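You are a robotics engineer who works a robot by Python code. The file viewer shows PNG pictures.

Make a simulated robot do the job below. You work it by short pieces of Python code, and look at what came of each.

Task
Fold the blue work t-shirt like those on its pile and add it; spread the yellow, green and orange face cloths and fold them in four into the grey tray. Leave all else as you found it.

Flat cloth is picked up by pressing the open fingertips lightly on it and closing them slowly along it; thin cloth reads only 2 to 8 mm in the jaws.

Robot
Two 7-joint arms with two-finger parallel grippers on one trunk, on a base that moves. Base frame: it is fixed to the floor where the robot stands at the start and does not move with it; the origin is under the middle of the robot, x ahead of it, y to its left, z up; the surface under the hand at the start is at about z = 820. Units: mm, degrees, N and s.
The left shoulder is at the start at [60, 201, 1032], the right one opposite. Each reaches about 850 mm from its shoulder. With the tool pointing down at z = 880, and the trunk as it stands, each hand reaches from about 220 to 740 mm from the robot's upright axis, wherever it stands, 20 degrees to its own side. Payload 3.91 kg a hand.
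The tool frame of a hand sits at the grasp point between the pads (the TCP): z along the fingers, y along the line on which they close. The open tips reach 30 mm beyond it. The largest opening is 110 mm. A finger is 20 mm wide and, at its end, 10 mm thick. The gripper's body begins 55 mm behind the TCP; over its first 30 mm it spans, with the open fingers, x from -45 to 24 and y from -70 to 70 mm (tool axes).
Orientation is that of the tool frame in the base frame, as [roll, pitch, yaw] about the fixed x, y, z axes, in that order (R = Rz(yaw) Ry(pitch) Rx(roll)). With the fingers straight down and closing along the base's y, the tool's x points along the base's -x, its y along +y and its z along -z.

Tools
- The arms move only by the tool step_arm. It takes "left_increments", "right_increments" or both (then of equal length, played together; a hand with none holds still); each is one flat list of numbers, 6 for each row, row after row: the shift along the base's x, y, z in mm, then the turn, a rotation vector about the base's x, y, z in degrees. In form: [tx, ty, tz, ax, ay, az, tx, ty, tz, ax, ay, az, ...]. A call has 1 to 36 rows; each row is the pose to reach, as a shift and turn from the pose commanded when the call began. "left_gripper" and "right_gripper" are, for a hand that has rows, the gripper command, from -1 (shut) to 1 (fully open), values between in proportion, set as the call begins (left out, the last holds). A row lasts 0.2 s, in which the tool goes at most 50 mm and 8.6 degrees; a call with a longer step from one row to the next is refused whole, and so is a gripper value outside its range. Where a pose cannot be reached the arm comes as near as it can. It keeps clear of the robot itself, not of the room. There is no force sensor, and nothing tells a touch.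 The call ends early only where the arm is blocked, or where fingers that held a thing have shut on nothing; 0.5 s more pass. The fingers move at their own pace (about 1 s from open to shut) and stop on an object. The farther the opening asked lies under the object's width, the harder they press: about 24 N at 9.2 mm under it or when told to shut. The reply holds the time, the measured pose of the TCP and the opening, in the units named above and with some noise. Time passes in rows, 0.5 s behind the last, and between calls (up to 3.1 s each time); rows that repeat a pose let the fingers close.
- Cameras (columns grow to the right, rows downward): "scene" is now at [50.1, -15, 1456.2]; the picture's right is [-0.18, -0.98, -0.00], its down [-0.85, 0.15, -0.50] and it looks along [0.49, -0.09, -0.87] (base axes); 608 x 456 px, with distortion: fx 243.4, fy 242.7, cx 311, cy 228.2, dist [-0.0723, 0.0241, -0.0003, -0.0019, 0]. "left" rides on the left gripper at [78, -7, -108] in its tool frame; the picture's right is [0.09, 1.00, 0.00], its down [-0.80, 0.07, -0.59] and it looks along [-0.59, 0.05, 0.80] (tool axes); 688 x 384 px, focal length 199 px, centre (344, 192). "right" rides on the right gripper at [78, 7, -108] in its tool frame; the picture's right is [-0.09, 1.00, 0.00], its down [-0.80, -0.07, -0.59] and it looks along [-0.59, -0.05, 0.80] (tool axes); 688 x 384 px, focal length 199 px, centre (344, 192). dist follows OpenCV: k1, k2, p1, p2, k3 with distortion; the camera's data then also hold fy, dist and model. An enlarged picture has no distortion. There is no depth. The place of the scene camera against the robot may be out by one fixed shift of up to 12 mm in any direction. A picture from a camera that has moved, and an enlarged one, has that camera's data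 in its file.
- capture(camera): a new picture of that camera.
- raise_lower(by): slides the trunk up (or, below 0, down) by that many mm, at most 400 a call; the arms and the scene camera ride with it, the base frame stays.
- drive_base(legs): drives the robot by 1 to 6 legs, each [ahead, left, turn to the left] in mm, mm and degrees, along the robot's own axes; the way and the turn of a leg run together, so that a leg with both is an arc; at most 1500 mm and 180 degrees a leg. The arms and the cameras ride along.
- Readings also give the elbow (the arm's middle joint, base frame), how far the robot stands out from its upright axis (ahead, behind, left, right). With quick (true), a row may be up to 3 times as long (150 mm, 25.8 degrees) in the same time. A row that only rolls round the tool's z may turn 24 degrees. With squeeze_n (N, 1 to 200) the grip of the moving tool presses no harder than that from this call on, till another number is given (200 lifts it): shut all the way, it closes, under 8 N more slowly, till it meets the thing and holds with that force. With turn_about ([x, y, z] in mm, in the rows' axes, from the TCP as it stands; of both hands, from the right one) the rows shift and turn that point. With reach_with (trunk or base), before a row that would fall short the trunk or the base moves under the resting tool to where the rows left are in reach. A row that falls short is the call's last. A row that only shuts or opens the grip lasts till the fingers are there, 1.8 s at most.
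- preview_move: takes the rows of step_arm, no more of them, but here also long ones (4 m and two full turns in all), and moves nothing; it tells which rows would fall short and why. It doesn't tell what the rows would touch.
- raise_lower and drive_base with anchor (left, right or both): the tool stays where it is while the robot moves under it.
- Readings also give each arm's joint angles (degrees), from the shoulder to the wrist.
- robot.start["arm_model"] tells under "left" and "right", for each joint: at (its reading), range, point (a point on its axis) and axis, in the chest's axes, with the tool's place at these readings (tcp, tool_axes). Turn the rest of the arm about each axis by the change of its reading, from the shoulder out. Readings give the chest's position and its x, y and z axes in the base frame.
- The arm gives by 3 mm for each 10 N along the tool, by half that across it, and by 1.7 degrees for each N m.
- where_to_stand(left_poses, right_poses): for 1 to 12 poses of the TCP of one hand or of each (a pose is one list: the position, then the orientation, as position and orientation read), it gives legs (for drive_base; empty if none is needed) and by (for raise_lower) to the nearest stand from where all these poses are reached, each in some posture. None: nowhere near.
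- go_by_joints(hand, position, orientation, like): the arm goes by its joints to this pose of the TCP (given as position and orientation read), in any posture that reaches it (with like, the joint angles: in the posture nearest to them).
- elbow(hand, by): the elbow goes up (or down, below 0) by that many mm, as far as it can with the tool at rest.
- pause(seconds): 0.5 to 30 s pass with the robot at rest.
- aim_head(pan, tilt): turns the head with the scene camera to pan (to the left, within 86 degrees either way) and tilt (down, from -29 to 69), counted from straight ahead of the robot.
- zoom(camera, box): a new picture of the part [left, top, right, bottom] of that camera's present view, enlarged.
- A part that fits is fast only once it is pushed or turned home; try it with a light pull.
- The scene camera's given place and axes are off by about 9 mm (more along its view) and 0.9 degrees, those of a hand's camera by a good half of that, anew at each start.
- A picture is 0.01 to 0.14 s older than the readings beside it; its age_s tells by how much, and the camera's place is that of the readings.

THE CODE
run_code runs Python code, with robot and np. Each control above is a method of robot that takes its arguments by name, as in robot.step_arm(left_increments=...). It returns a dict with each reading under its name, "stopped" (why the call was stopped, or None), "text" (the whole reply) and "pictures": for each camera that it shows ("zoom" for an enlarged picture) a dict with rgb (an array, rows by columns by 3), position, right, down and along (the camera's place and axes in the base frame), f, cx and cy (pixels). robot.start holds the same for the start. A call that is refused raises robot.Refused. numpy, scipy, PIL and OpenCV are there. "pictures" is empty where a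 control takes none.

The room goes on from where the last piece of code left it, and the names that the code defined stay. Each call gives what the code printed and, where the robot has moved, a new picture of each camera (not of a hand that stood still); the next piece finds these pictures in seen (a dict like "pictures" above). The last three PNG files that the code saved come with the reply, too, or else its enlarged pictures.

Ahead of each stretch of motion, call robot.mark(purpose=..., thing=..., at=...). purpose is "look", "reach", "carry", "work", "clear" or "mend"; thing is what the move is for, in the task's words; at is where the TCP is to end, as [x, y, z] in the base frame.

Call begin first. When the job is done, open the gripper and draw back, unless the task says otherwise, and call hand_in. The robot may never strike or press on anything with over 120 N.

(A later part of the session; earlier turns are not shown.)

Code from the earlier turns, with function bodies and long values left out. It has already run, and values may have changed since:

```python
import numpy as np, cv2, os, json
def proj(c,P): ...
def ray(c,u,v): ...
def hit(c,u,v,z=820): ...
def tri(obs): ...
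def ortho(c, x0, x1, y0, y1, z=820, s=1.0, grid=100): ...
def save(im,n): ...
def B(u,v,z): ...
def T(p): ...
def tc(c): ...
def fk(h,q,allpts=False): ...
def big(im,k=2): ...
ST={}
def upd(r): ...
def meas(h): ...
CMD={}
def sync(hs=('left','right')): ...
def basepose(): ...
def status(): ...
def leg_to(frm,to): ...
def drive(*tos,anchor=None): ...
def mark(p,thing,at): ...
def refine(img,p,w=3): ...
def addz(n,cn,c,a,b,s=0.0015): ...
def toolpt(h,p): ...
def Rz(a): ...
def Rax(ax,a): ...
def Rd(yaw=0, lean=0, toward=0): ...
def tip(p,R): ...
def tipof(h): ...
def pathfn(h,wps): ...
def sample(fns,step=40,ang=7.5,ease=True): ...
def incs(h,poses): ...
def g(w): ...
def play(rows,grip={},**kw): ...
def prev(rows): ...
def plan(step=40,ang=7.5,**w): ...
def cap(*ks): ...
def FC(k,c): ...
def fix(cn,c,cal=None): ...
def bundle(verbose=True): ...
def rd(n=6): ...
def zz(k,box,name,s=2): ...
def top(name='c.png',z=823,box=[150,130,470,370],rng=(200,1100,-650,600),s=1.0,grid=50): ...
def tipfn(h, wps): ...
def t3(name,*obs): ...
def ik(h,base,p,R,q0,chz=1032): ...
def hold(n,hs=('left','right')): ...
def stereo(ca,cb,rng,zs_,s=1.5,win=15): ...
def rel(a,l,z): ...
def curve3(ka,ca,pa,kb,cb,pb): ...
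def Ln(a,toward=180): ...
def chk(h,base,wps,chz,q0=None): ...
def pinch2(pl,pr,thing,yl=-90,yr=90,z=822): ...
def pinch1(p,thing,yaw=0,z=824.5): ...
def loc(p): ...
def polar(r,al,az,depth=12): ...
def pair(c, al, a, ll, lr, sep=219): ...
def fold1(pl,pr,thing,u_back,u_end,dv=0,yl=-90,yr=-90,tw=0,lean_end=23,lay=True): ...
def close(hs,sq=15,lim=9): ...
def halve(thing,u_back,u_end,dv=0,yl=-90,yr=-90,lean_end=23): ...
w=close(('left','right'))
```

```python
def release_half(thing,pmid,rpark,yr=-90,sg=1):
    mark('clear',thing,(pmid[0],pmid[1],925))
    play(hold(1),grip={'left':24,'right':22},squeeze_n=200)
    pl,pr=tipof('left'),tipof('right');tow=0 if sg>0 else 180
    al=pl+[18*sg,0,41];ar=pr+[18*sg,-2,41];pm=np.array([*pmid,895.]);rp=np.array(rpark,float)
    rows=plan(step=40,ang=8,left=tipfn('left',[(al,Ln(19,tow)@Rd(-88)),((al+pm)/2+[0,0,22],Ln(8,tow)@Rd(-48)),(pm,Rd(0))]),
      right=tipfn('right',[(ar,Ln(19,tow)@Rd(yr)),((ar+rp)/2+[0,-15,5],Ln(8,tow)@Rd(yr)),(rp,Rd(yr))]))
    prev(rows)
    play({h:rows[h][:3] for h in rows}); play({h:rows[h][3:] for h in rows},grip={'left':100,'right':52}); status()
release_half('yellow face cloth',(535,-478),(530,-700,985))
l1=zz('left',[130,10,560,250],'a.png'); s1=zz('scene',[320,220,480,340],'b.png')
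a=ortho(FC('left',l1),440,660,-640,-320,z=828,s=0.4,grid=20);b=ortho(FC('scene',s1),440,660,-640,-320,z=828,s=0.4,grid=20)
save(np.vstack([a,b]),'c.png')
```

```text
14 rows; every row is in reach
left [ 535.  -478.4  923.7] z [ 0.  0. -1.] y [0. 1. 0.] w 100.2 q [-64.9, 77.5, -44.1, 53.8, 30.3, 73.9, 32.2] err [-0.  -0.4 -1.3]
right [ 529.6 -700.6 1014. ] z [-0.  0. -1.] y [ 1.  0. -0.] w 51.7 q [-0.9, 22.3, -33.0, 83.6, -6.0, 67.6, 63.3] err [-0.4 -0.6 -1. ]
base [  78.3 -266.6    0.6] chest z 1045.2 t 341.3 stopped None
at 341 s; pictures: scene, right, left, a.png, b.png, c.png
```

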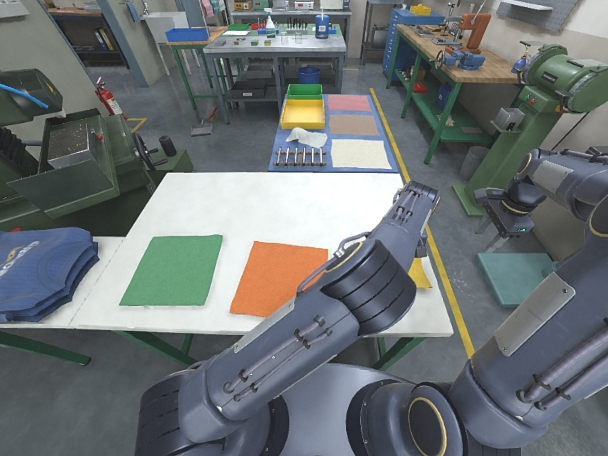

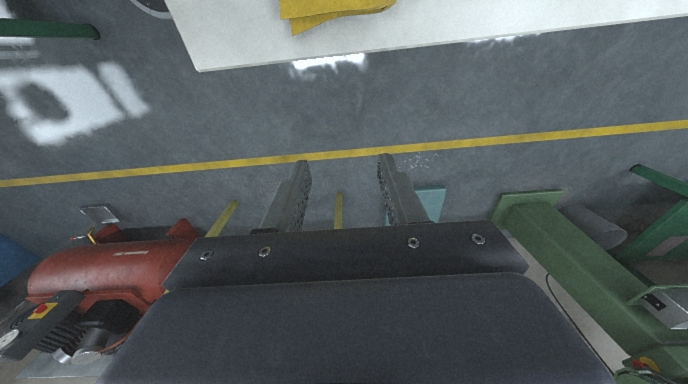

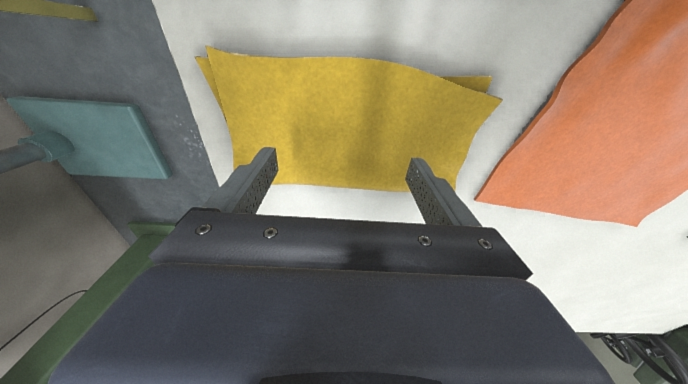

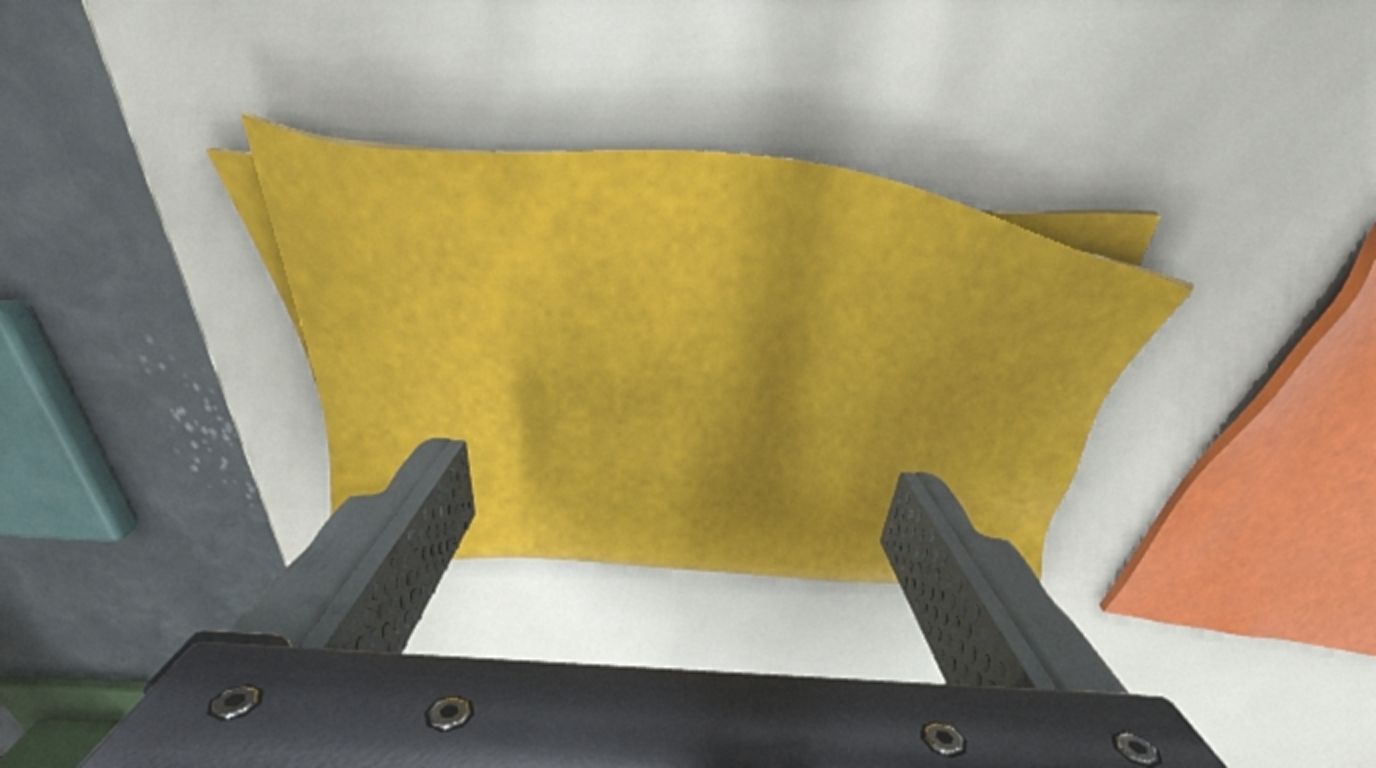

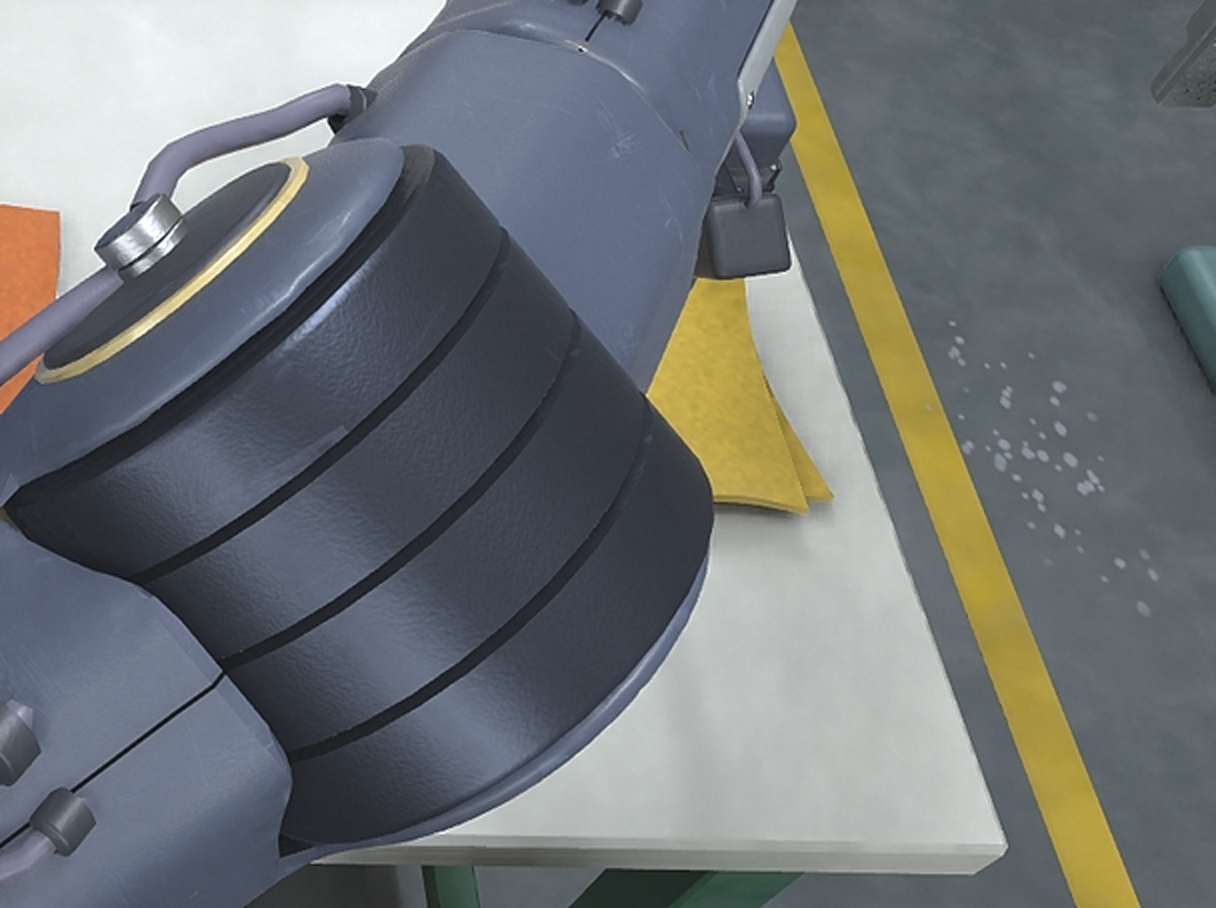

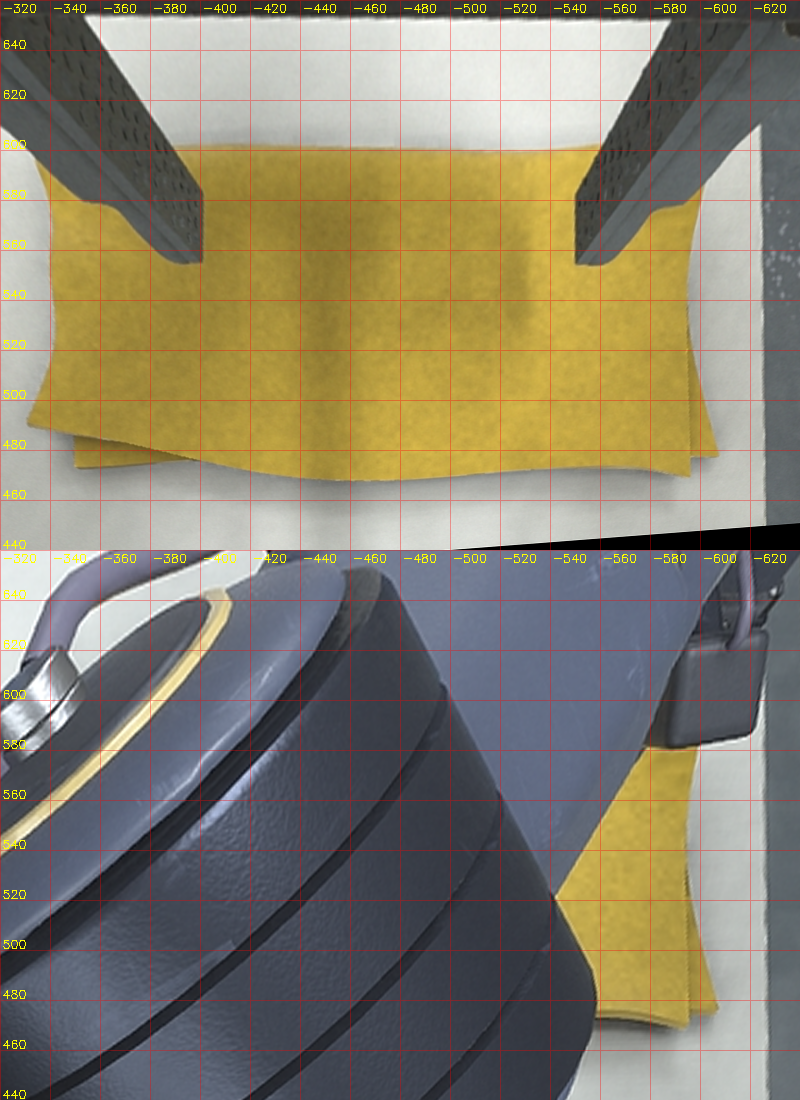

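```python
ok,e=pinch1((528,-480),'yellow face cloth')
if ok and e[2]>1.2:
    mark('work','yellow face cloth',(528,-480,855))
    play(hold(1,('left',)),grip={'left':0},squeeze_n=7); print(ST['left_grip_width'])
    if ST['left_grip_width']>30: play(hold(1,('left',)),grip={'left':0},squeeze_n=7); print(ST['left_grip_width'])
status()
l1=zz('left',[130,0,560,240],'a.png')
```

```text
give [ 0.1 -0.4  2.4]
30.1
25.0
left [ 528.6 -480.6  856.9] z [ 0.01  0.   -1.  ] y [-0.  1.  0.] w 25.0 q [-64.9, 82.7, -42.5, 57.3, 32.4, 65.7, 31.5] err [ 0.6 -0.6  2.4]
right [ 529.8 -700.1 1013.9] z [-0.  0. -1.] y [ 1.  0. -0.] w 51.7 q [-0.9, 22.4, -33.0, 83.5, -6.0, 67.8, 63.3] err [-0.2 -0.1 -1.1]
base [  78.3 -266.6    0.6] chest z 1044.8 t 349.2 stopped None
at 349 s; pictures: scene, left, a.png
```

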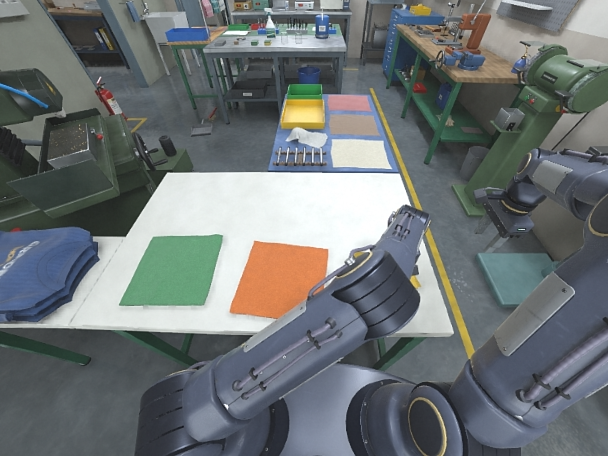

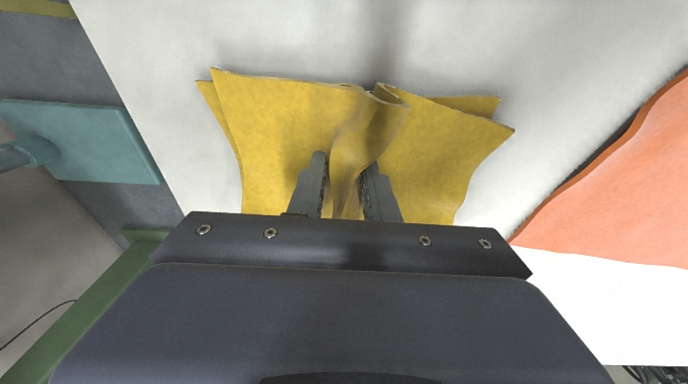

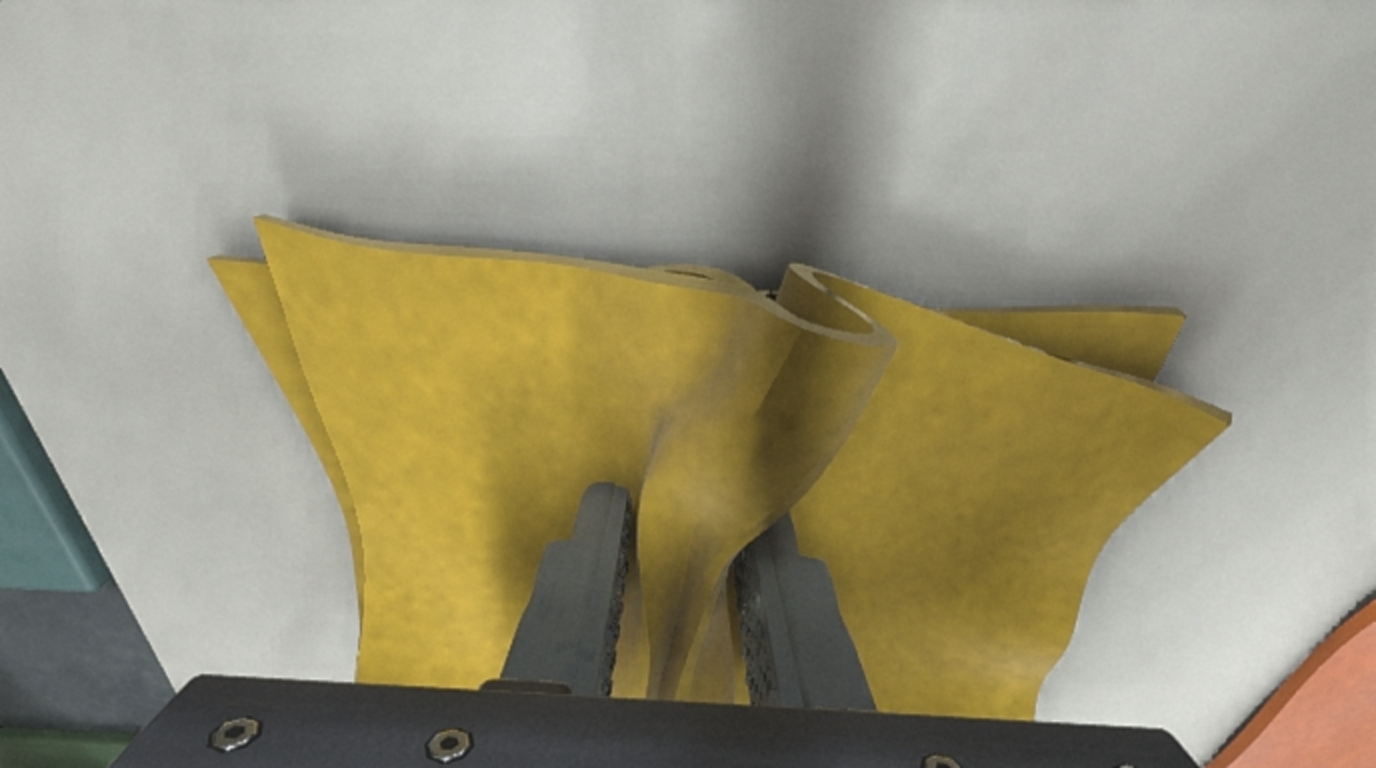

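```python
play(hold(1,('left',)),grip={'left':0},squeeze_n=14); print(ST['left_grip_width'])
mark('work','yellow face cloth',(515,-440,1000))
rows=plan(step=35,left=tipfn('left',[((527,-479,890),Rd(0)),((515,-440,970),Rd(-12))]))
play(rows,squeeze_n=14)
status()
l1=zz('left',[200,0,490,220],'a.png'); s1=zz('scene',[320,200,480,320],'b.png'); r1=zz('right',[200,0,490,160],'c.png')
```

```text
20.8
left [ 514.8 -439.8  999.5] z [ 0.01 -0.   -1.  ] y [ 0.21  0.98 -0.  ] w 13.5 q [-68.7, 65.3, -44.9, 63.1, 25.5, 76.5, 18.8] err [-0.2  0.2 -0.5]
right [ 530.  -700.2 1013.9] z [-0.01  0.   -1.  ] y [ 1.    0.   -0.01] w 51.7 q [-0.9, 22.4, -33.0, 83.5, -6.0, 67.8, 63.3] err [ 0.  -0.2 -1.1]
base [  78.3 -266.6    0.6] chest z 1044.7 t 351.2 stopped None
at 352 s; pictures: scene, left, a.png, b.png, c.png
```

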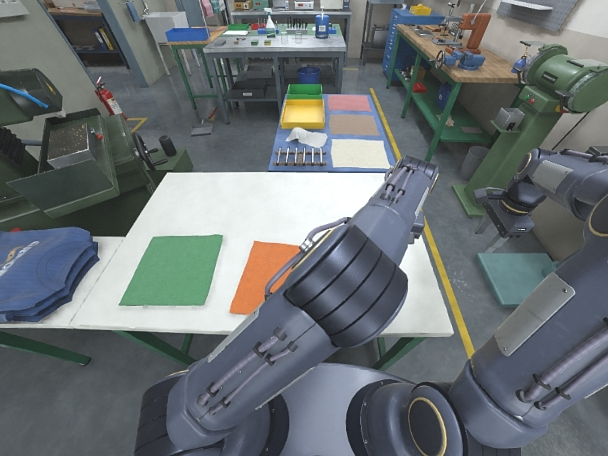

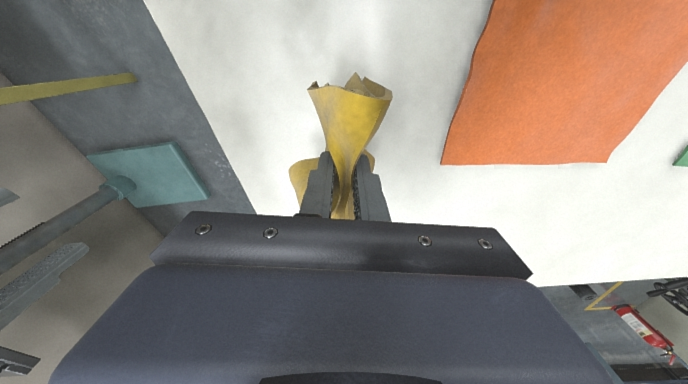

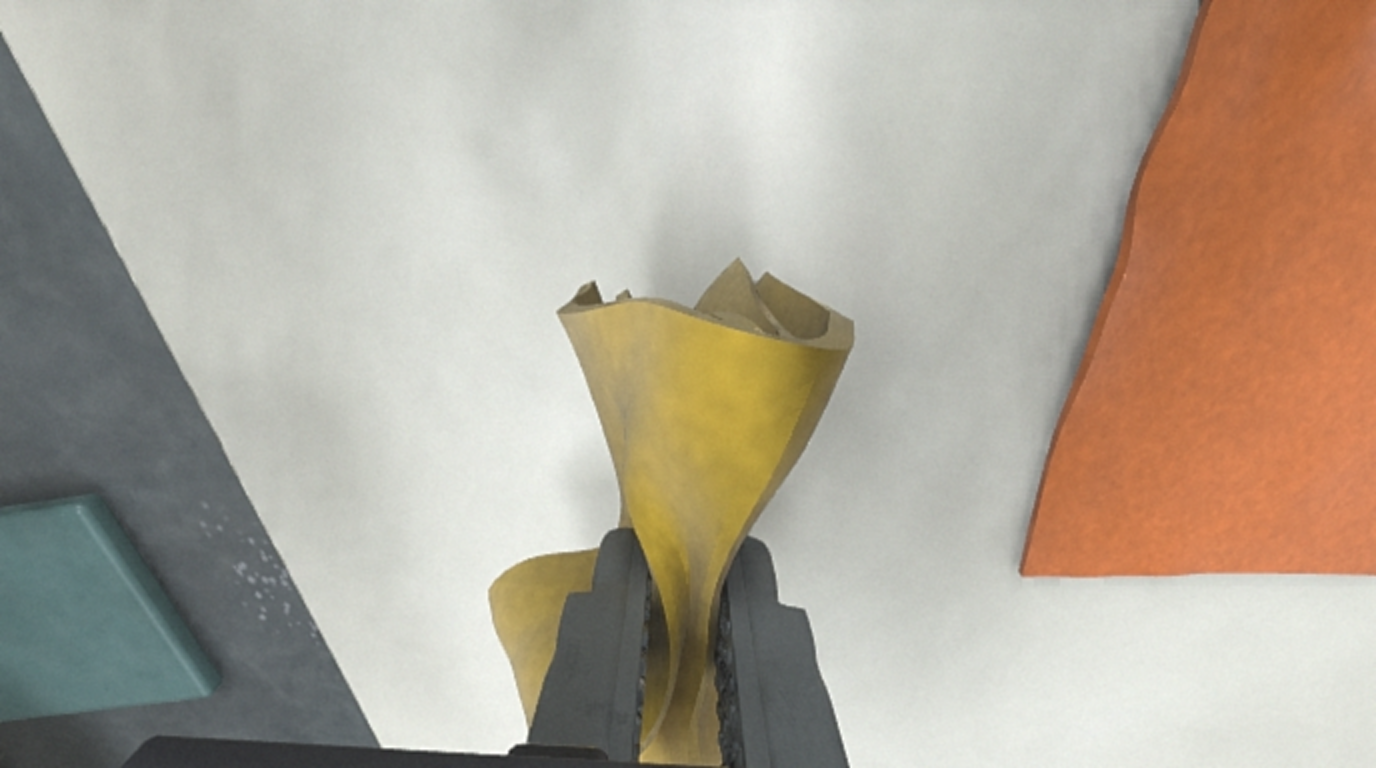

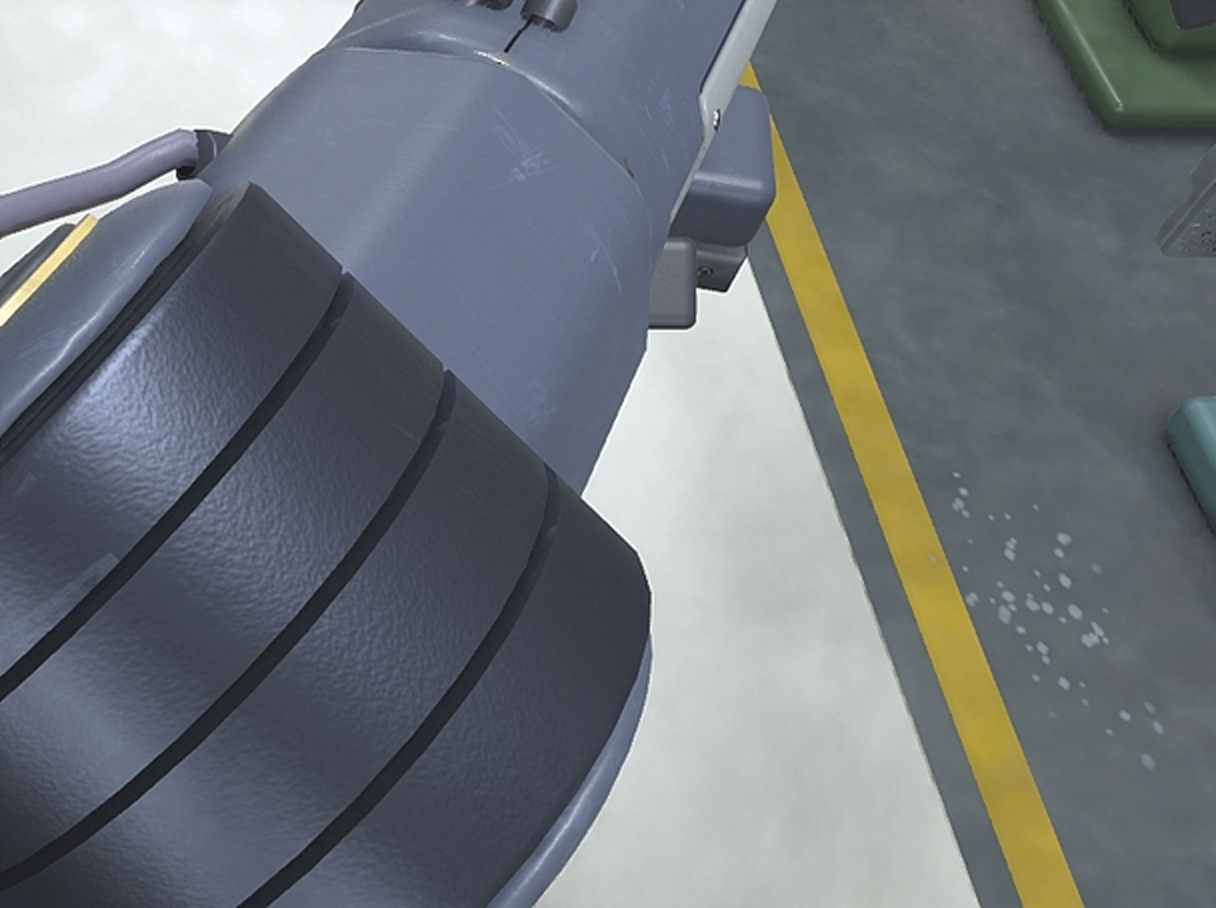

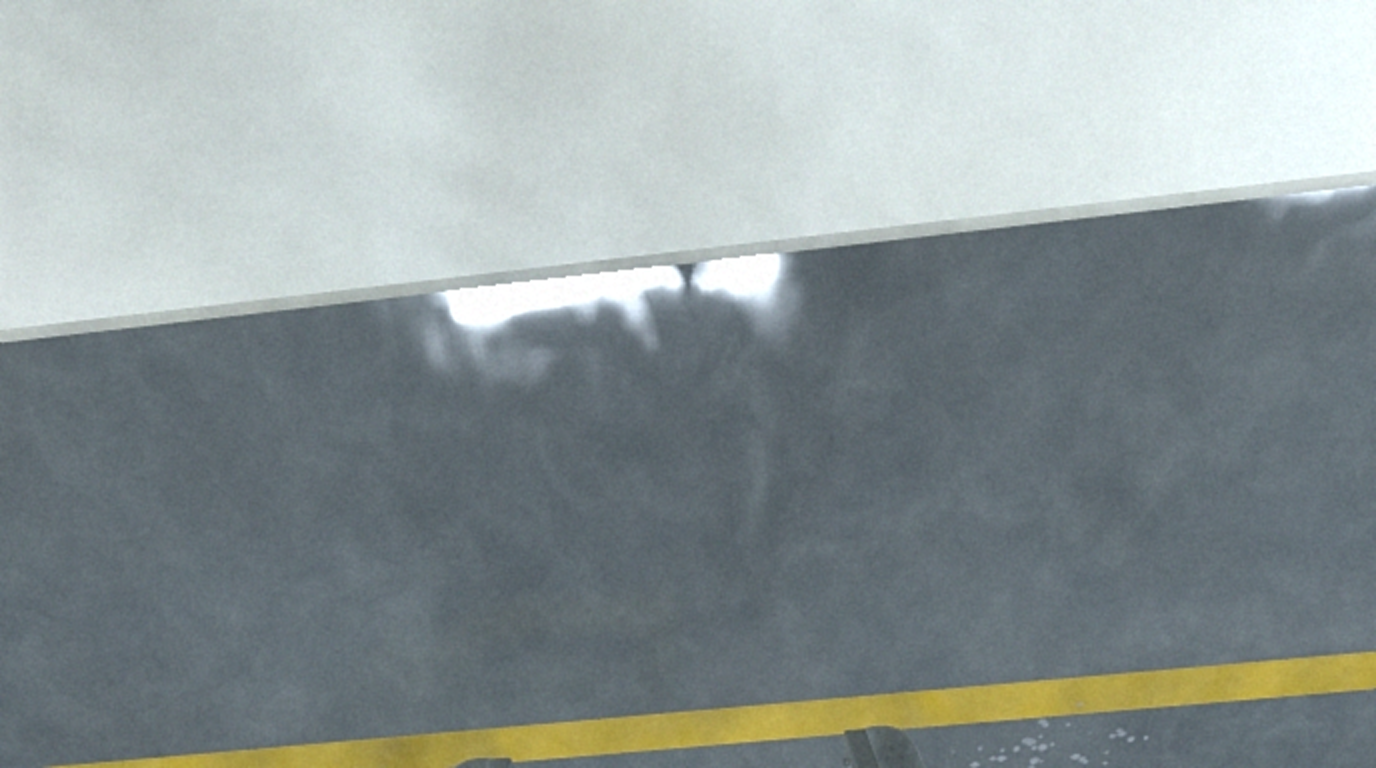

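```python
mark('carry','yellow face cloth',(412,950,1070))
rows=plan(step=46,ang=8,left=tipfn('left',[((500,-210,1025),Rd(-45)),((482,15,1040),Rd(-72,6,0)),((470,243,1042),Rd(-90,14,0))]))
play(rows,squeeze_n=14)
drive((14,-40,0),(14,440,0)); status()
l1=zz('left',[230,20,520,220],'a.png'); s1=zz('scene',[60,195,220,315],'b.png')
```

```text
left [ 419.7  935.  1070.5] z [-0.24 -0.   -0.97] y [ 0.97 -0.01 -0.24] w 12.0 q [-2.4, 29.3, -50.8, 66.6, -1.6, 90.3, -132.2] err [0. 0. 0.]
right [ 461.7   -7.1 1014.2] z [-0.01  0.   -1.  ] y [ 1.   -0.01 -0.01] w 51.7 q [-0.7, 22.4, -33.0, 83.5, -5.9, 67.7, 63.1] err [0. 0. 0.]
base [ 16.7 430.2   0. ] chest z 1045.2 t 361.2 stopped None
at 362 s; pictures: scene, right, left, a.png, b.png
```

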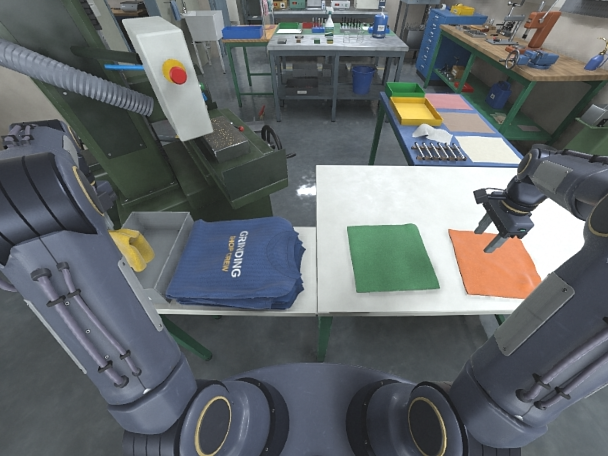

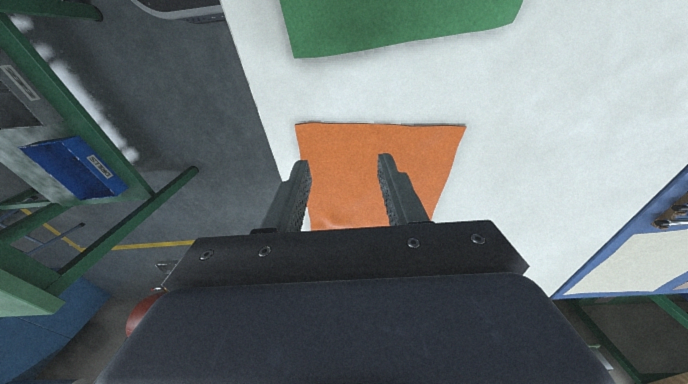

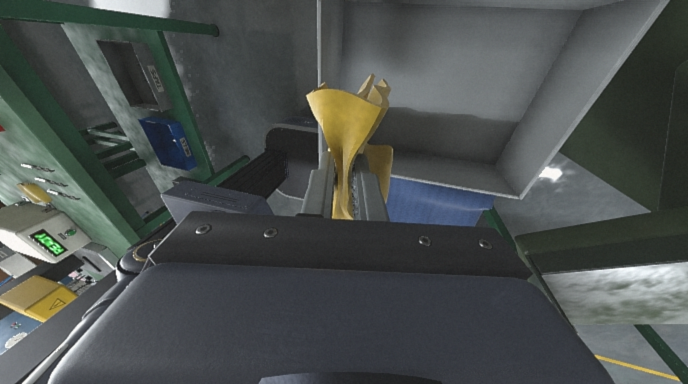

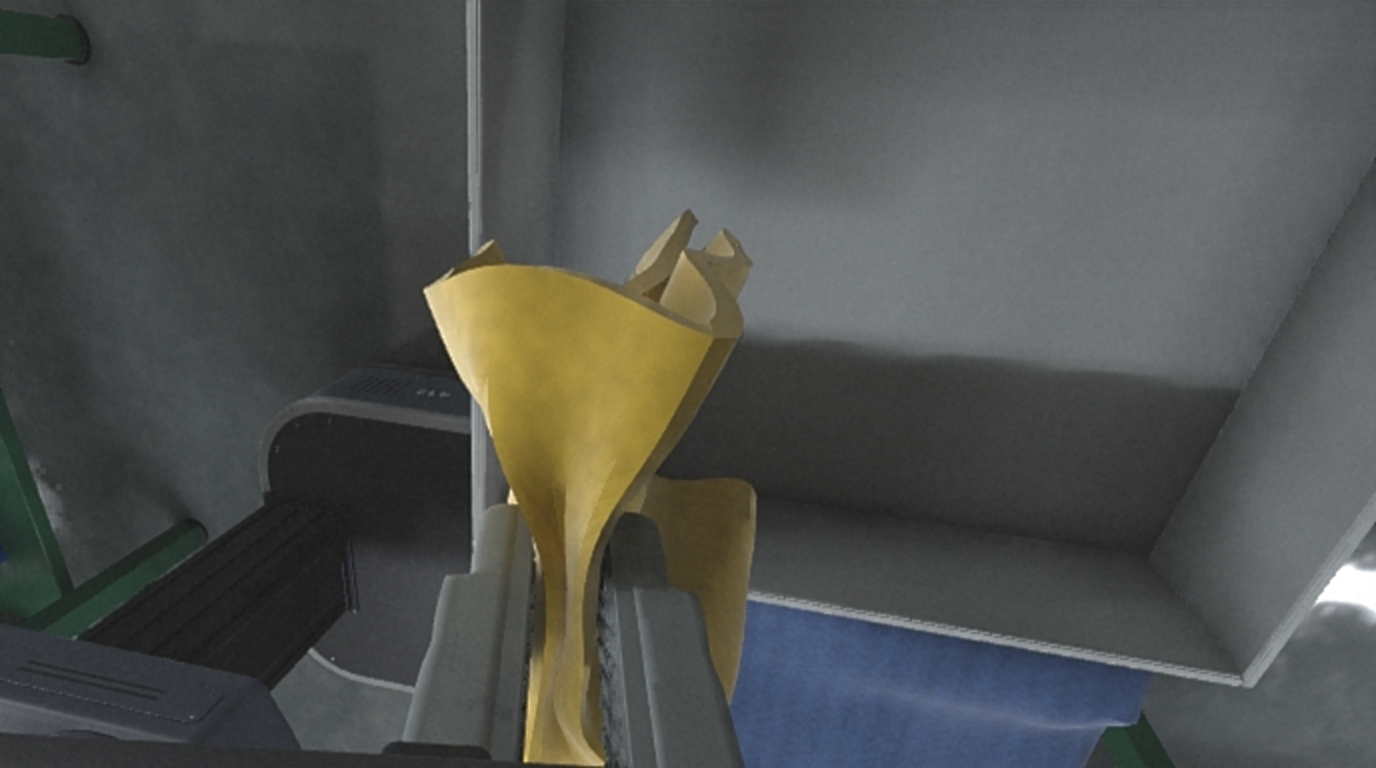

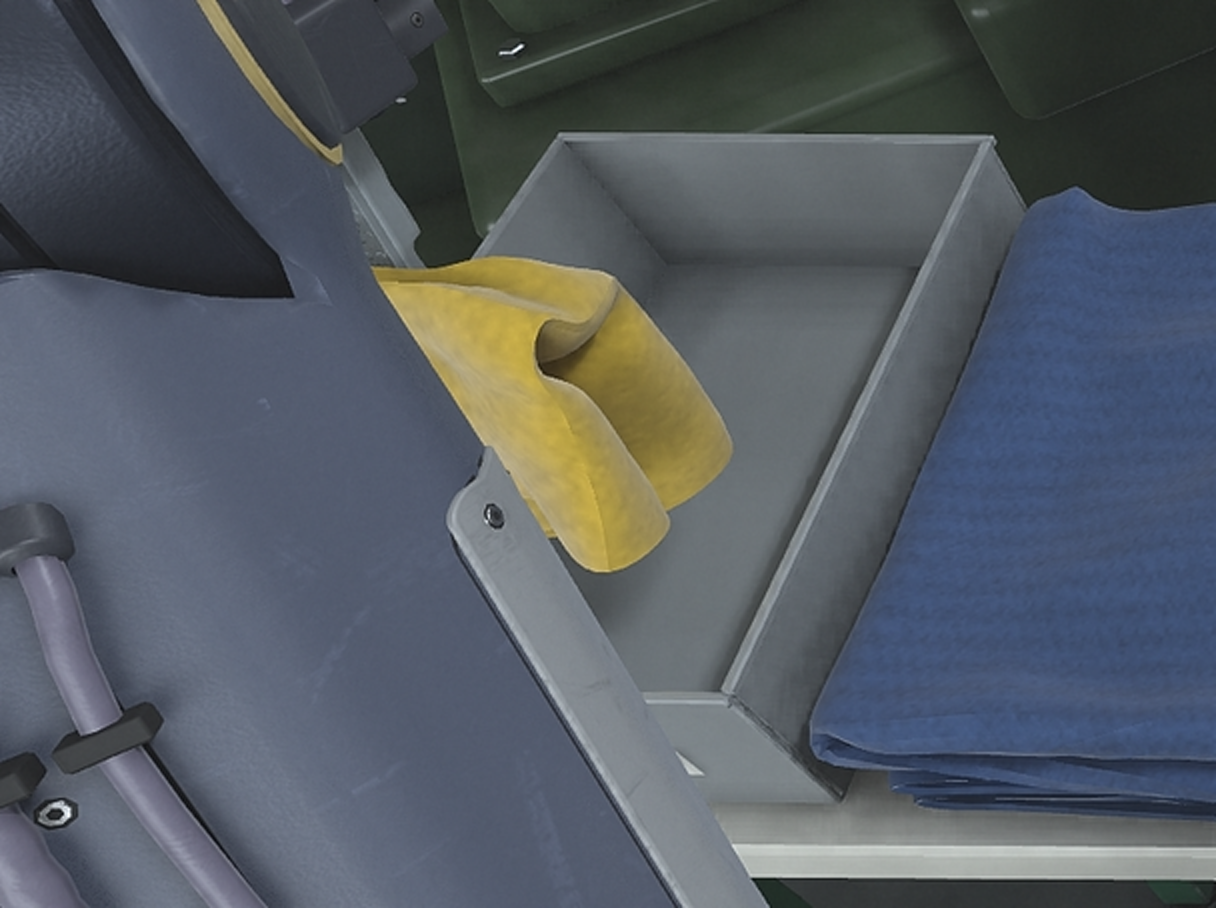

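```python
pth=[(416,962,990,18),(414,966,938,23),(448,966,902,24),(485,966,870,22),(513,966,850,20)]
rows=plan(step=28,left=tipfn('left',[((u,v,z),Ln(a,0)@Rd(-90)) for u,v,z,a in pth]))
prev(rows)
mark('carry','yellow face cloth',(523,966,878))
play(rows,squeeze_n=14); status()
l1=zz('left',[130,0,480,220],'a.png')
im=ortho(FC('left',l1),360,640,850,1080,z=836,s=0.3,grid=20); save(np.clip(im*1.4,0,255).astype(np.uint8),'c.png')
```

```text
10 rows; every row is in reach
left [522.8 967.  878.1] z [-0.34 -0.   -0.94] y [ 0.94 -0.   -0.34] w 11.6 q [18.2, 62.7, -41.0, 38.1, 8.0, 89.4, -127.9] err [-0.5  1.  -0.1]
right [ 461.6   -6.2 1014.7] z [-0.01  0.   -1.  ] y [ 1.   -0.01 -0.01] w 51.7 q [-0.7, 22.3, -33.0, 83.6, -5.9, 67.6, 63.1] err [-0.1  0.9  0.5]
base [ 16.7 430.3   0. ] chest z 1045.6 t 364.8 stopped None
at 365 s; pictures: scene, left, a.png, c.png
```

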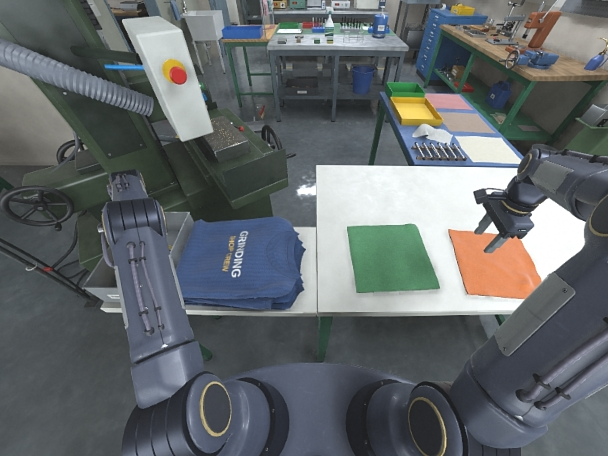

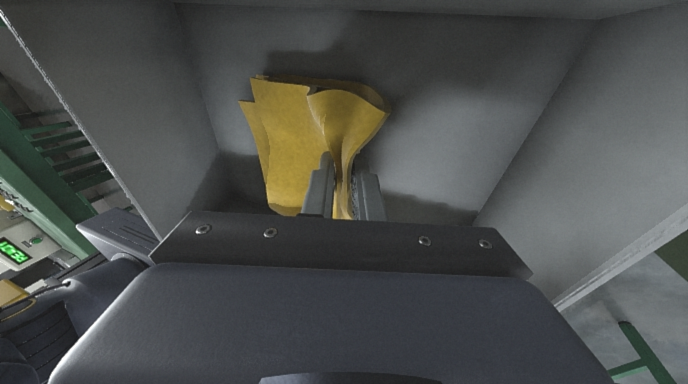

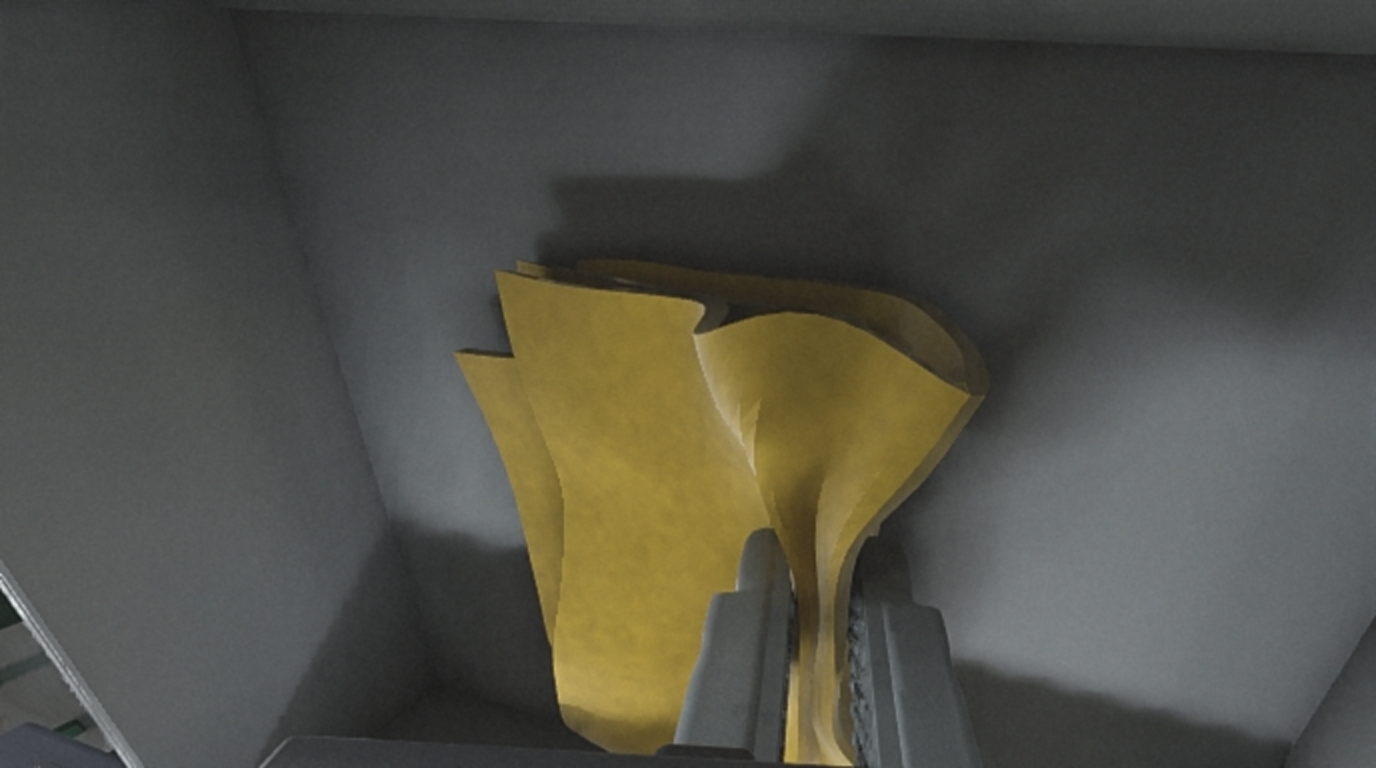

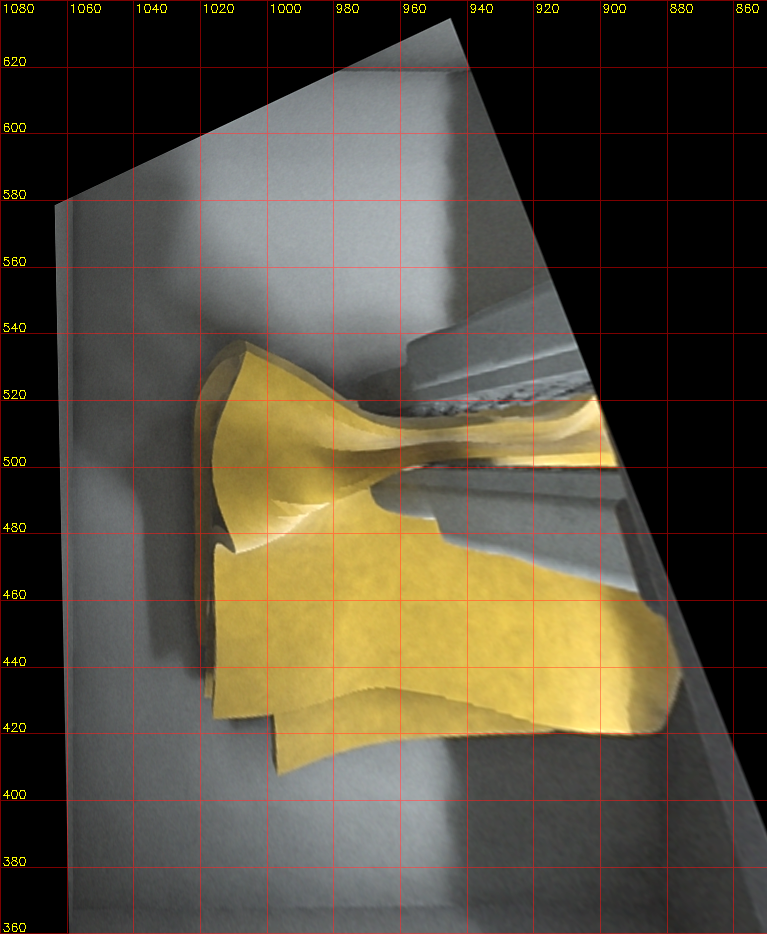

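```python
def let_go(thing,z0):
    p=tipof('left')
    mark('clear',thing,(p[0]+20,p[1]-10,z0+150))
    play(hold(1,('left',)),grip={'left':36},squeeze_n=200)
    pth=[(p[0]+22,p[1],z0+14,16),(p[0]+46,p[1],z0+36,11),(p[0]+40,p[1]-5,z0+80,6),(p[0]+5,p[1]-18,z0+125,0)]
    rows=plan(step=24,left=tipfn('left',[((u,v,z),Ln(a,0)@Rd(-90)) for u,v,z,a in pth]))
    prev(rows);play(rows); status()
let_go('yellow face cloth',850)
l1=zz('left',[200,20,480,200],'a.png'); s1=zz('scene',[80,195,220,300],'b.png')
im=ortho(FC('left',l1),360,640,850,1080,z=840,s=0.3,grid=20); save(np.clip(im*1.4,0,255).astype(np.uint8),'c.png')
```

```text
8 rows; every row is in reach
left [ 517.9  949.  1004.5] z [ 0. -0. -1.] y [ 1. -0.  0.] w 35.6 q [7.5, 39.1, -42.2, 58.8, 10.1, 76.6, -131.0] err [-0.1  1.  -0.5]
right [ 461.7   -6.5 1014.6] z [-0.01  0.   -1.  ] y [ 1.   -0.01 -0.01] w 51.7 q [-0.7, 22.4, -33.0, 83.5, -5.9, 67.7, 63.1] err [-0.1  0.6  0.4]
base [ 16.7 430.3   0. ] chest z 1045.5 t 367.5 stopped None
at 368 s; pictures: scene, left, a.png, b.png, c.png
```

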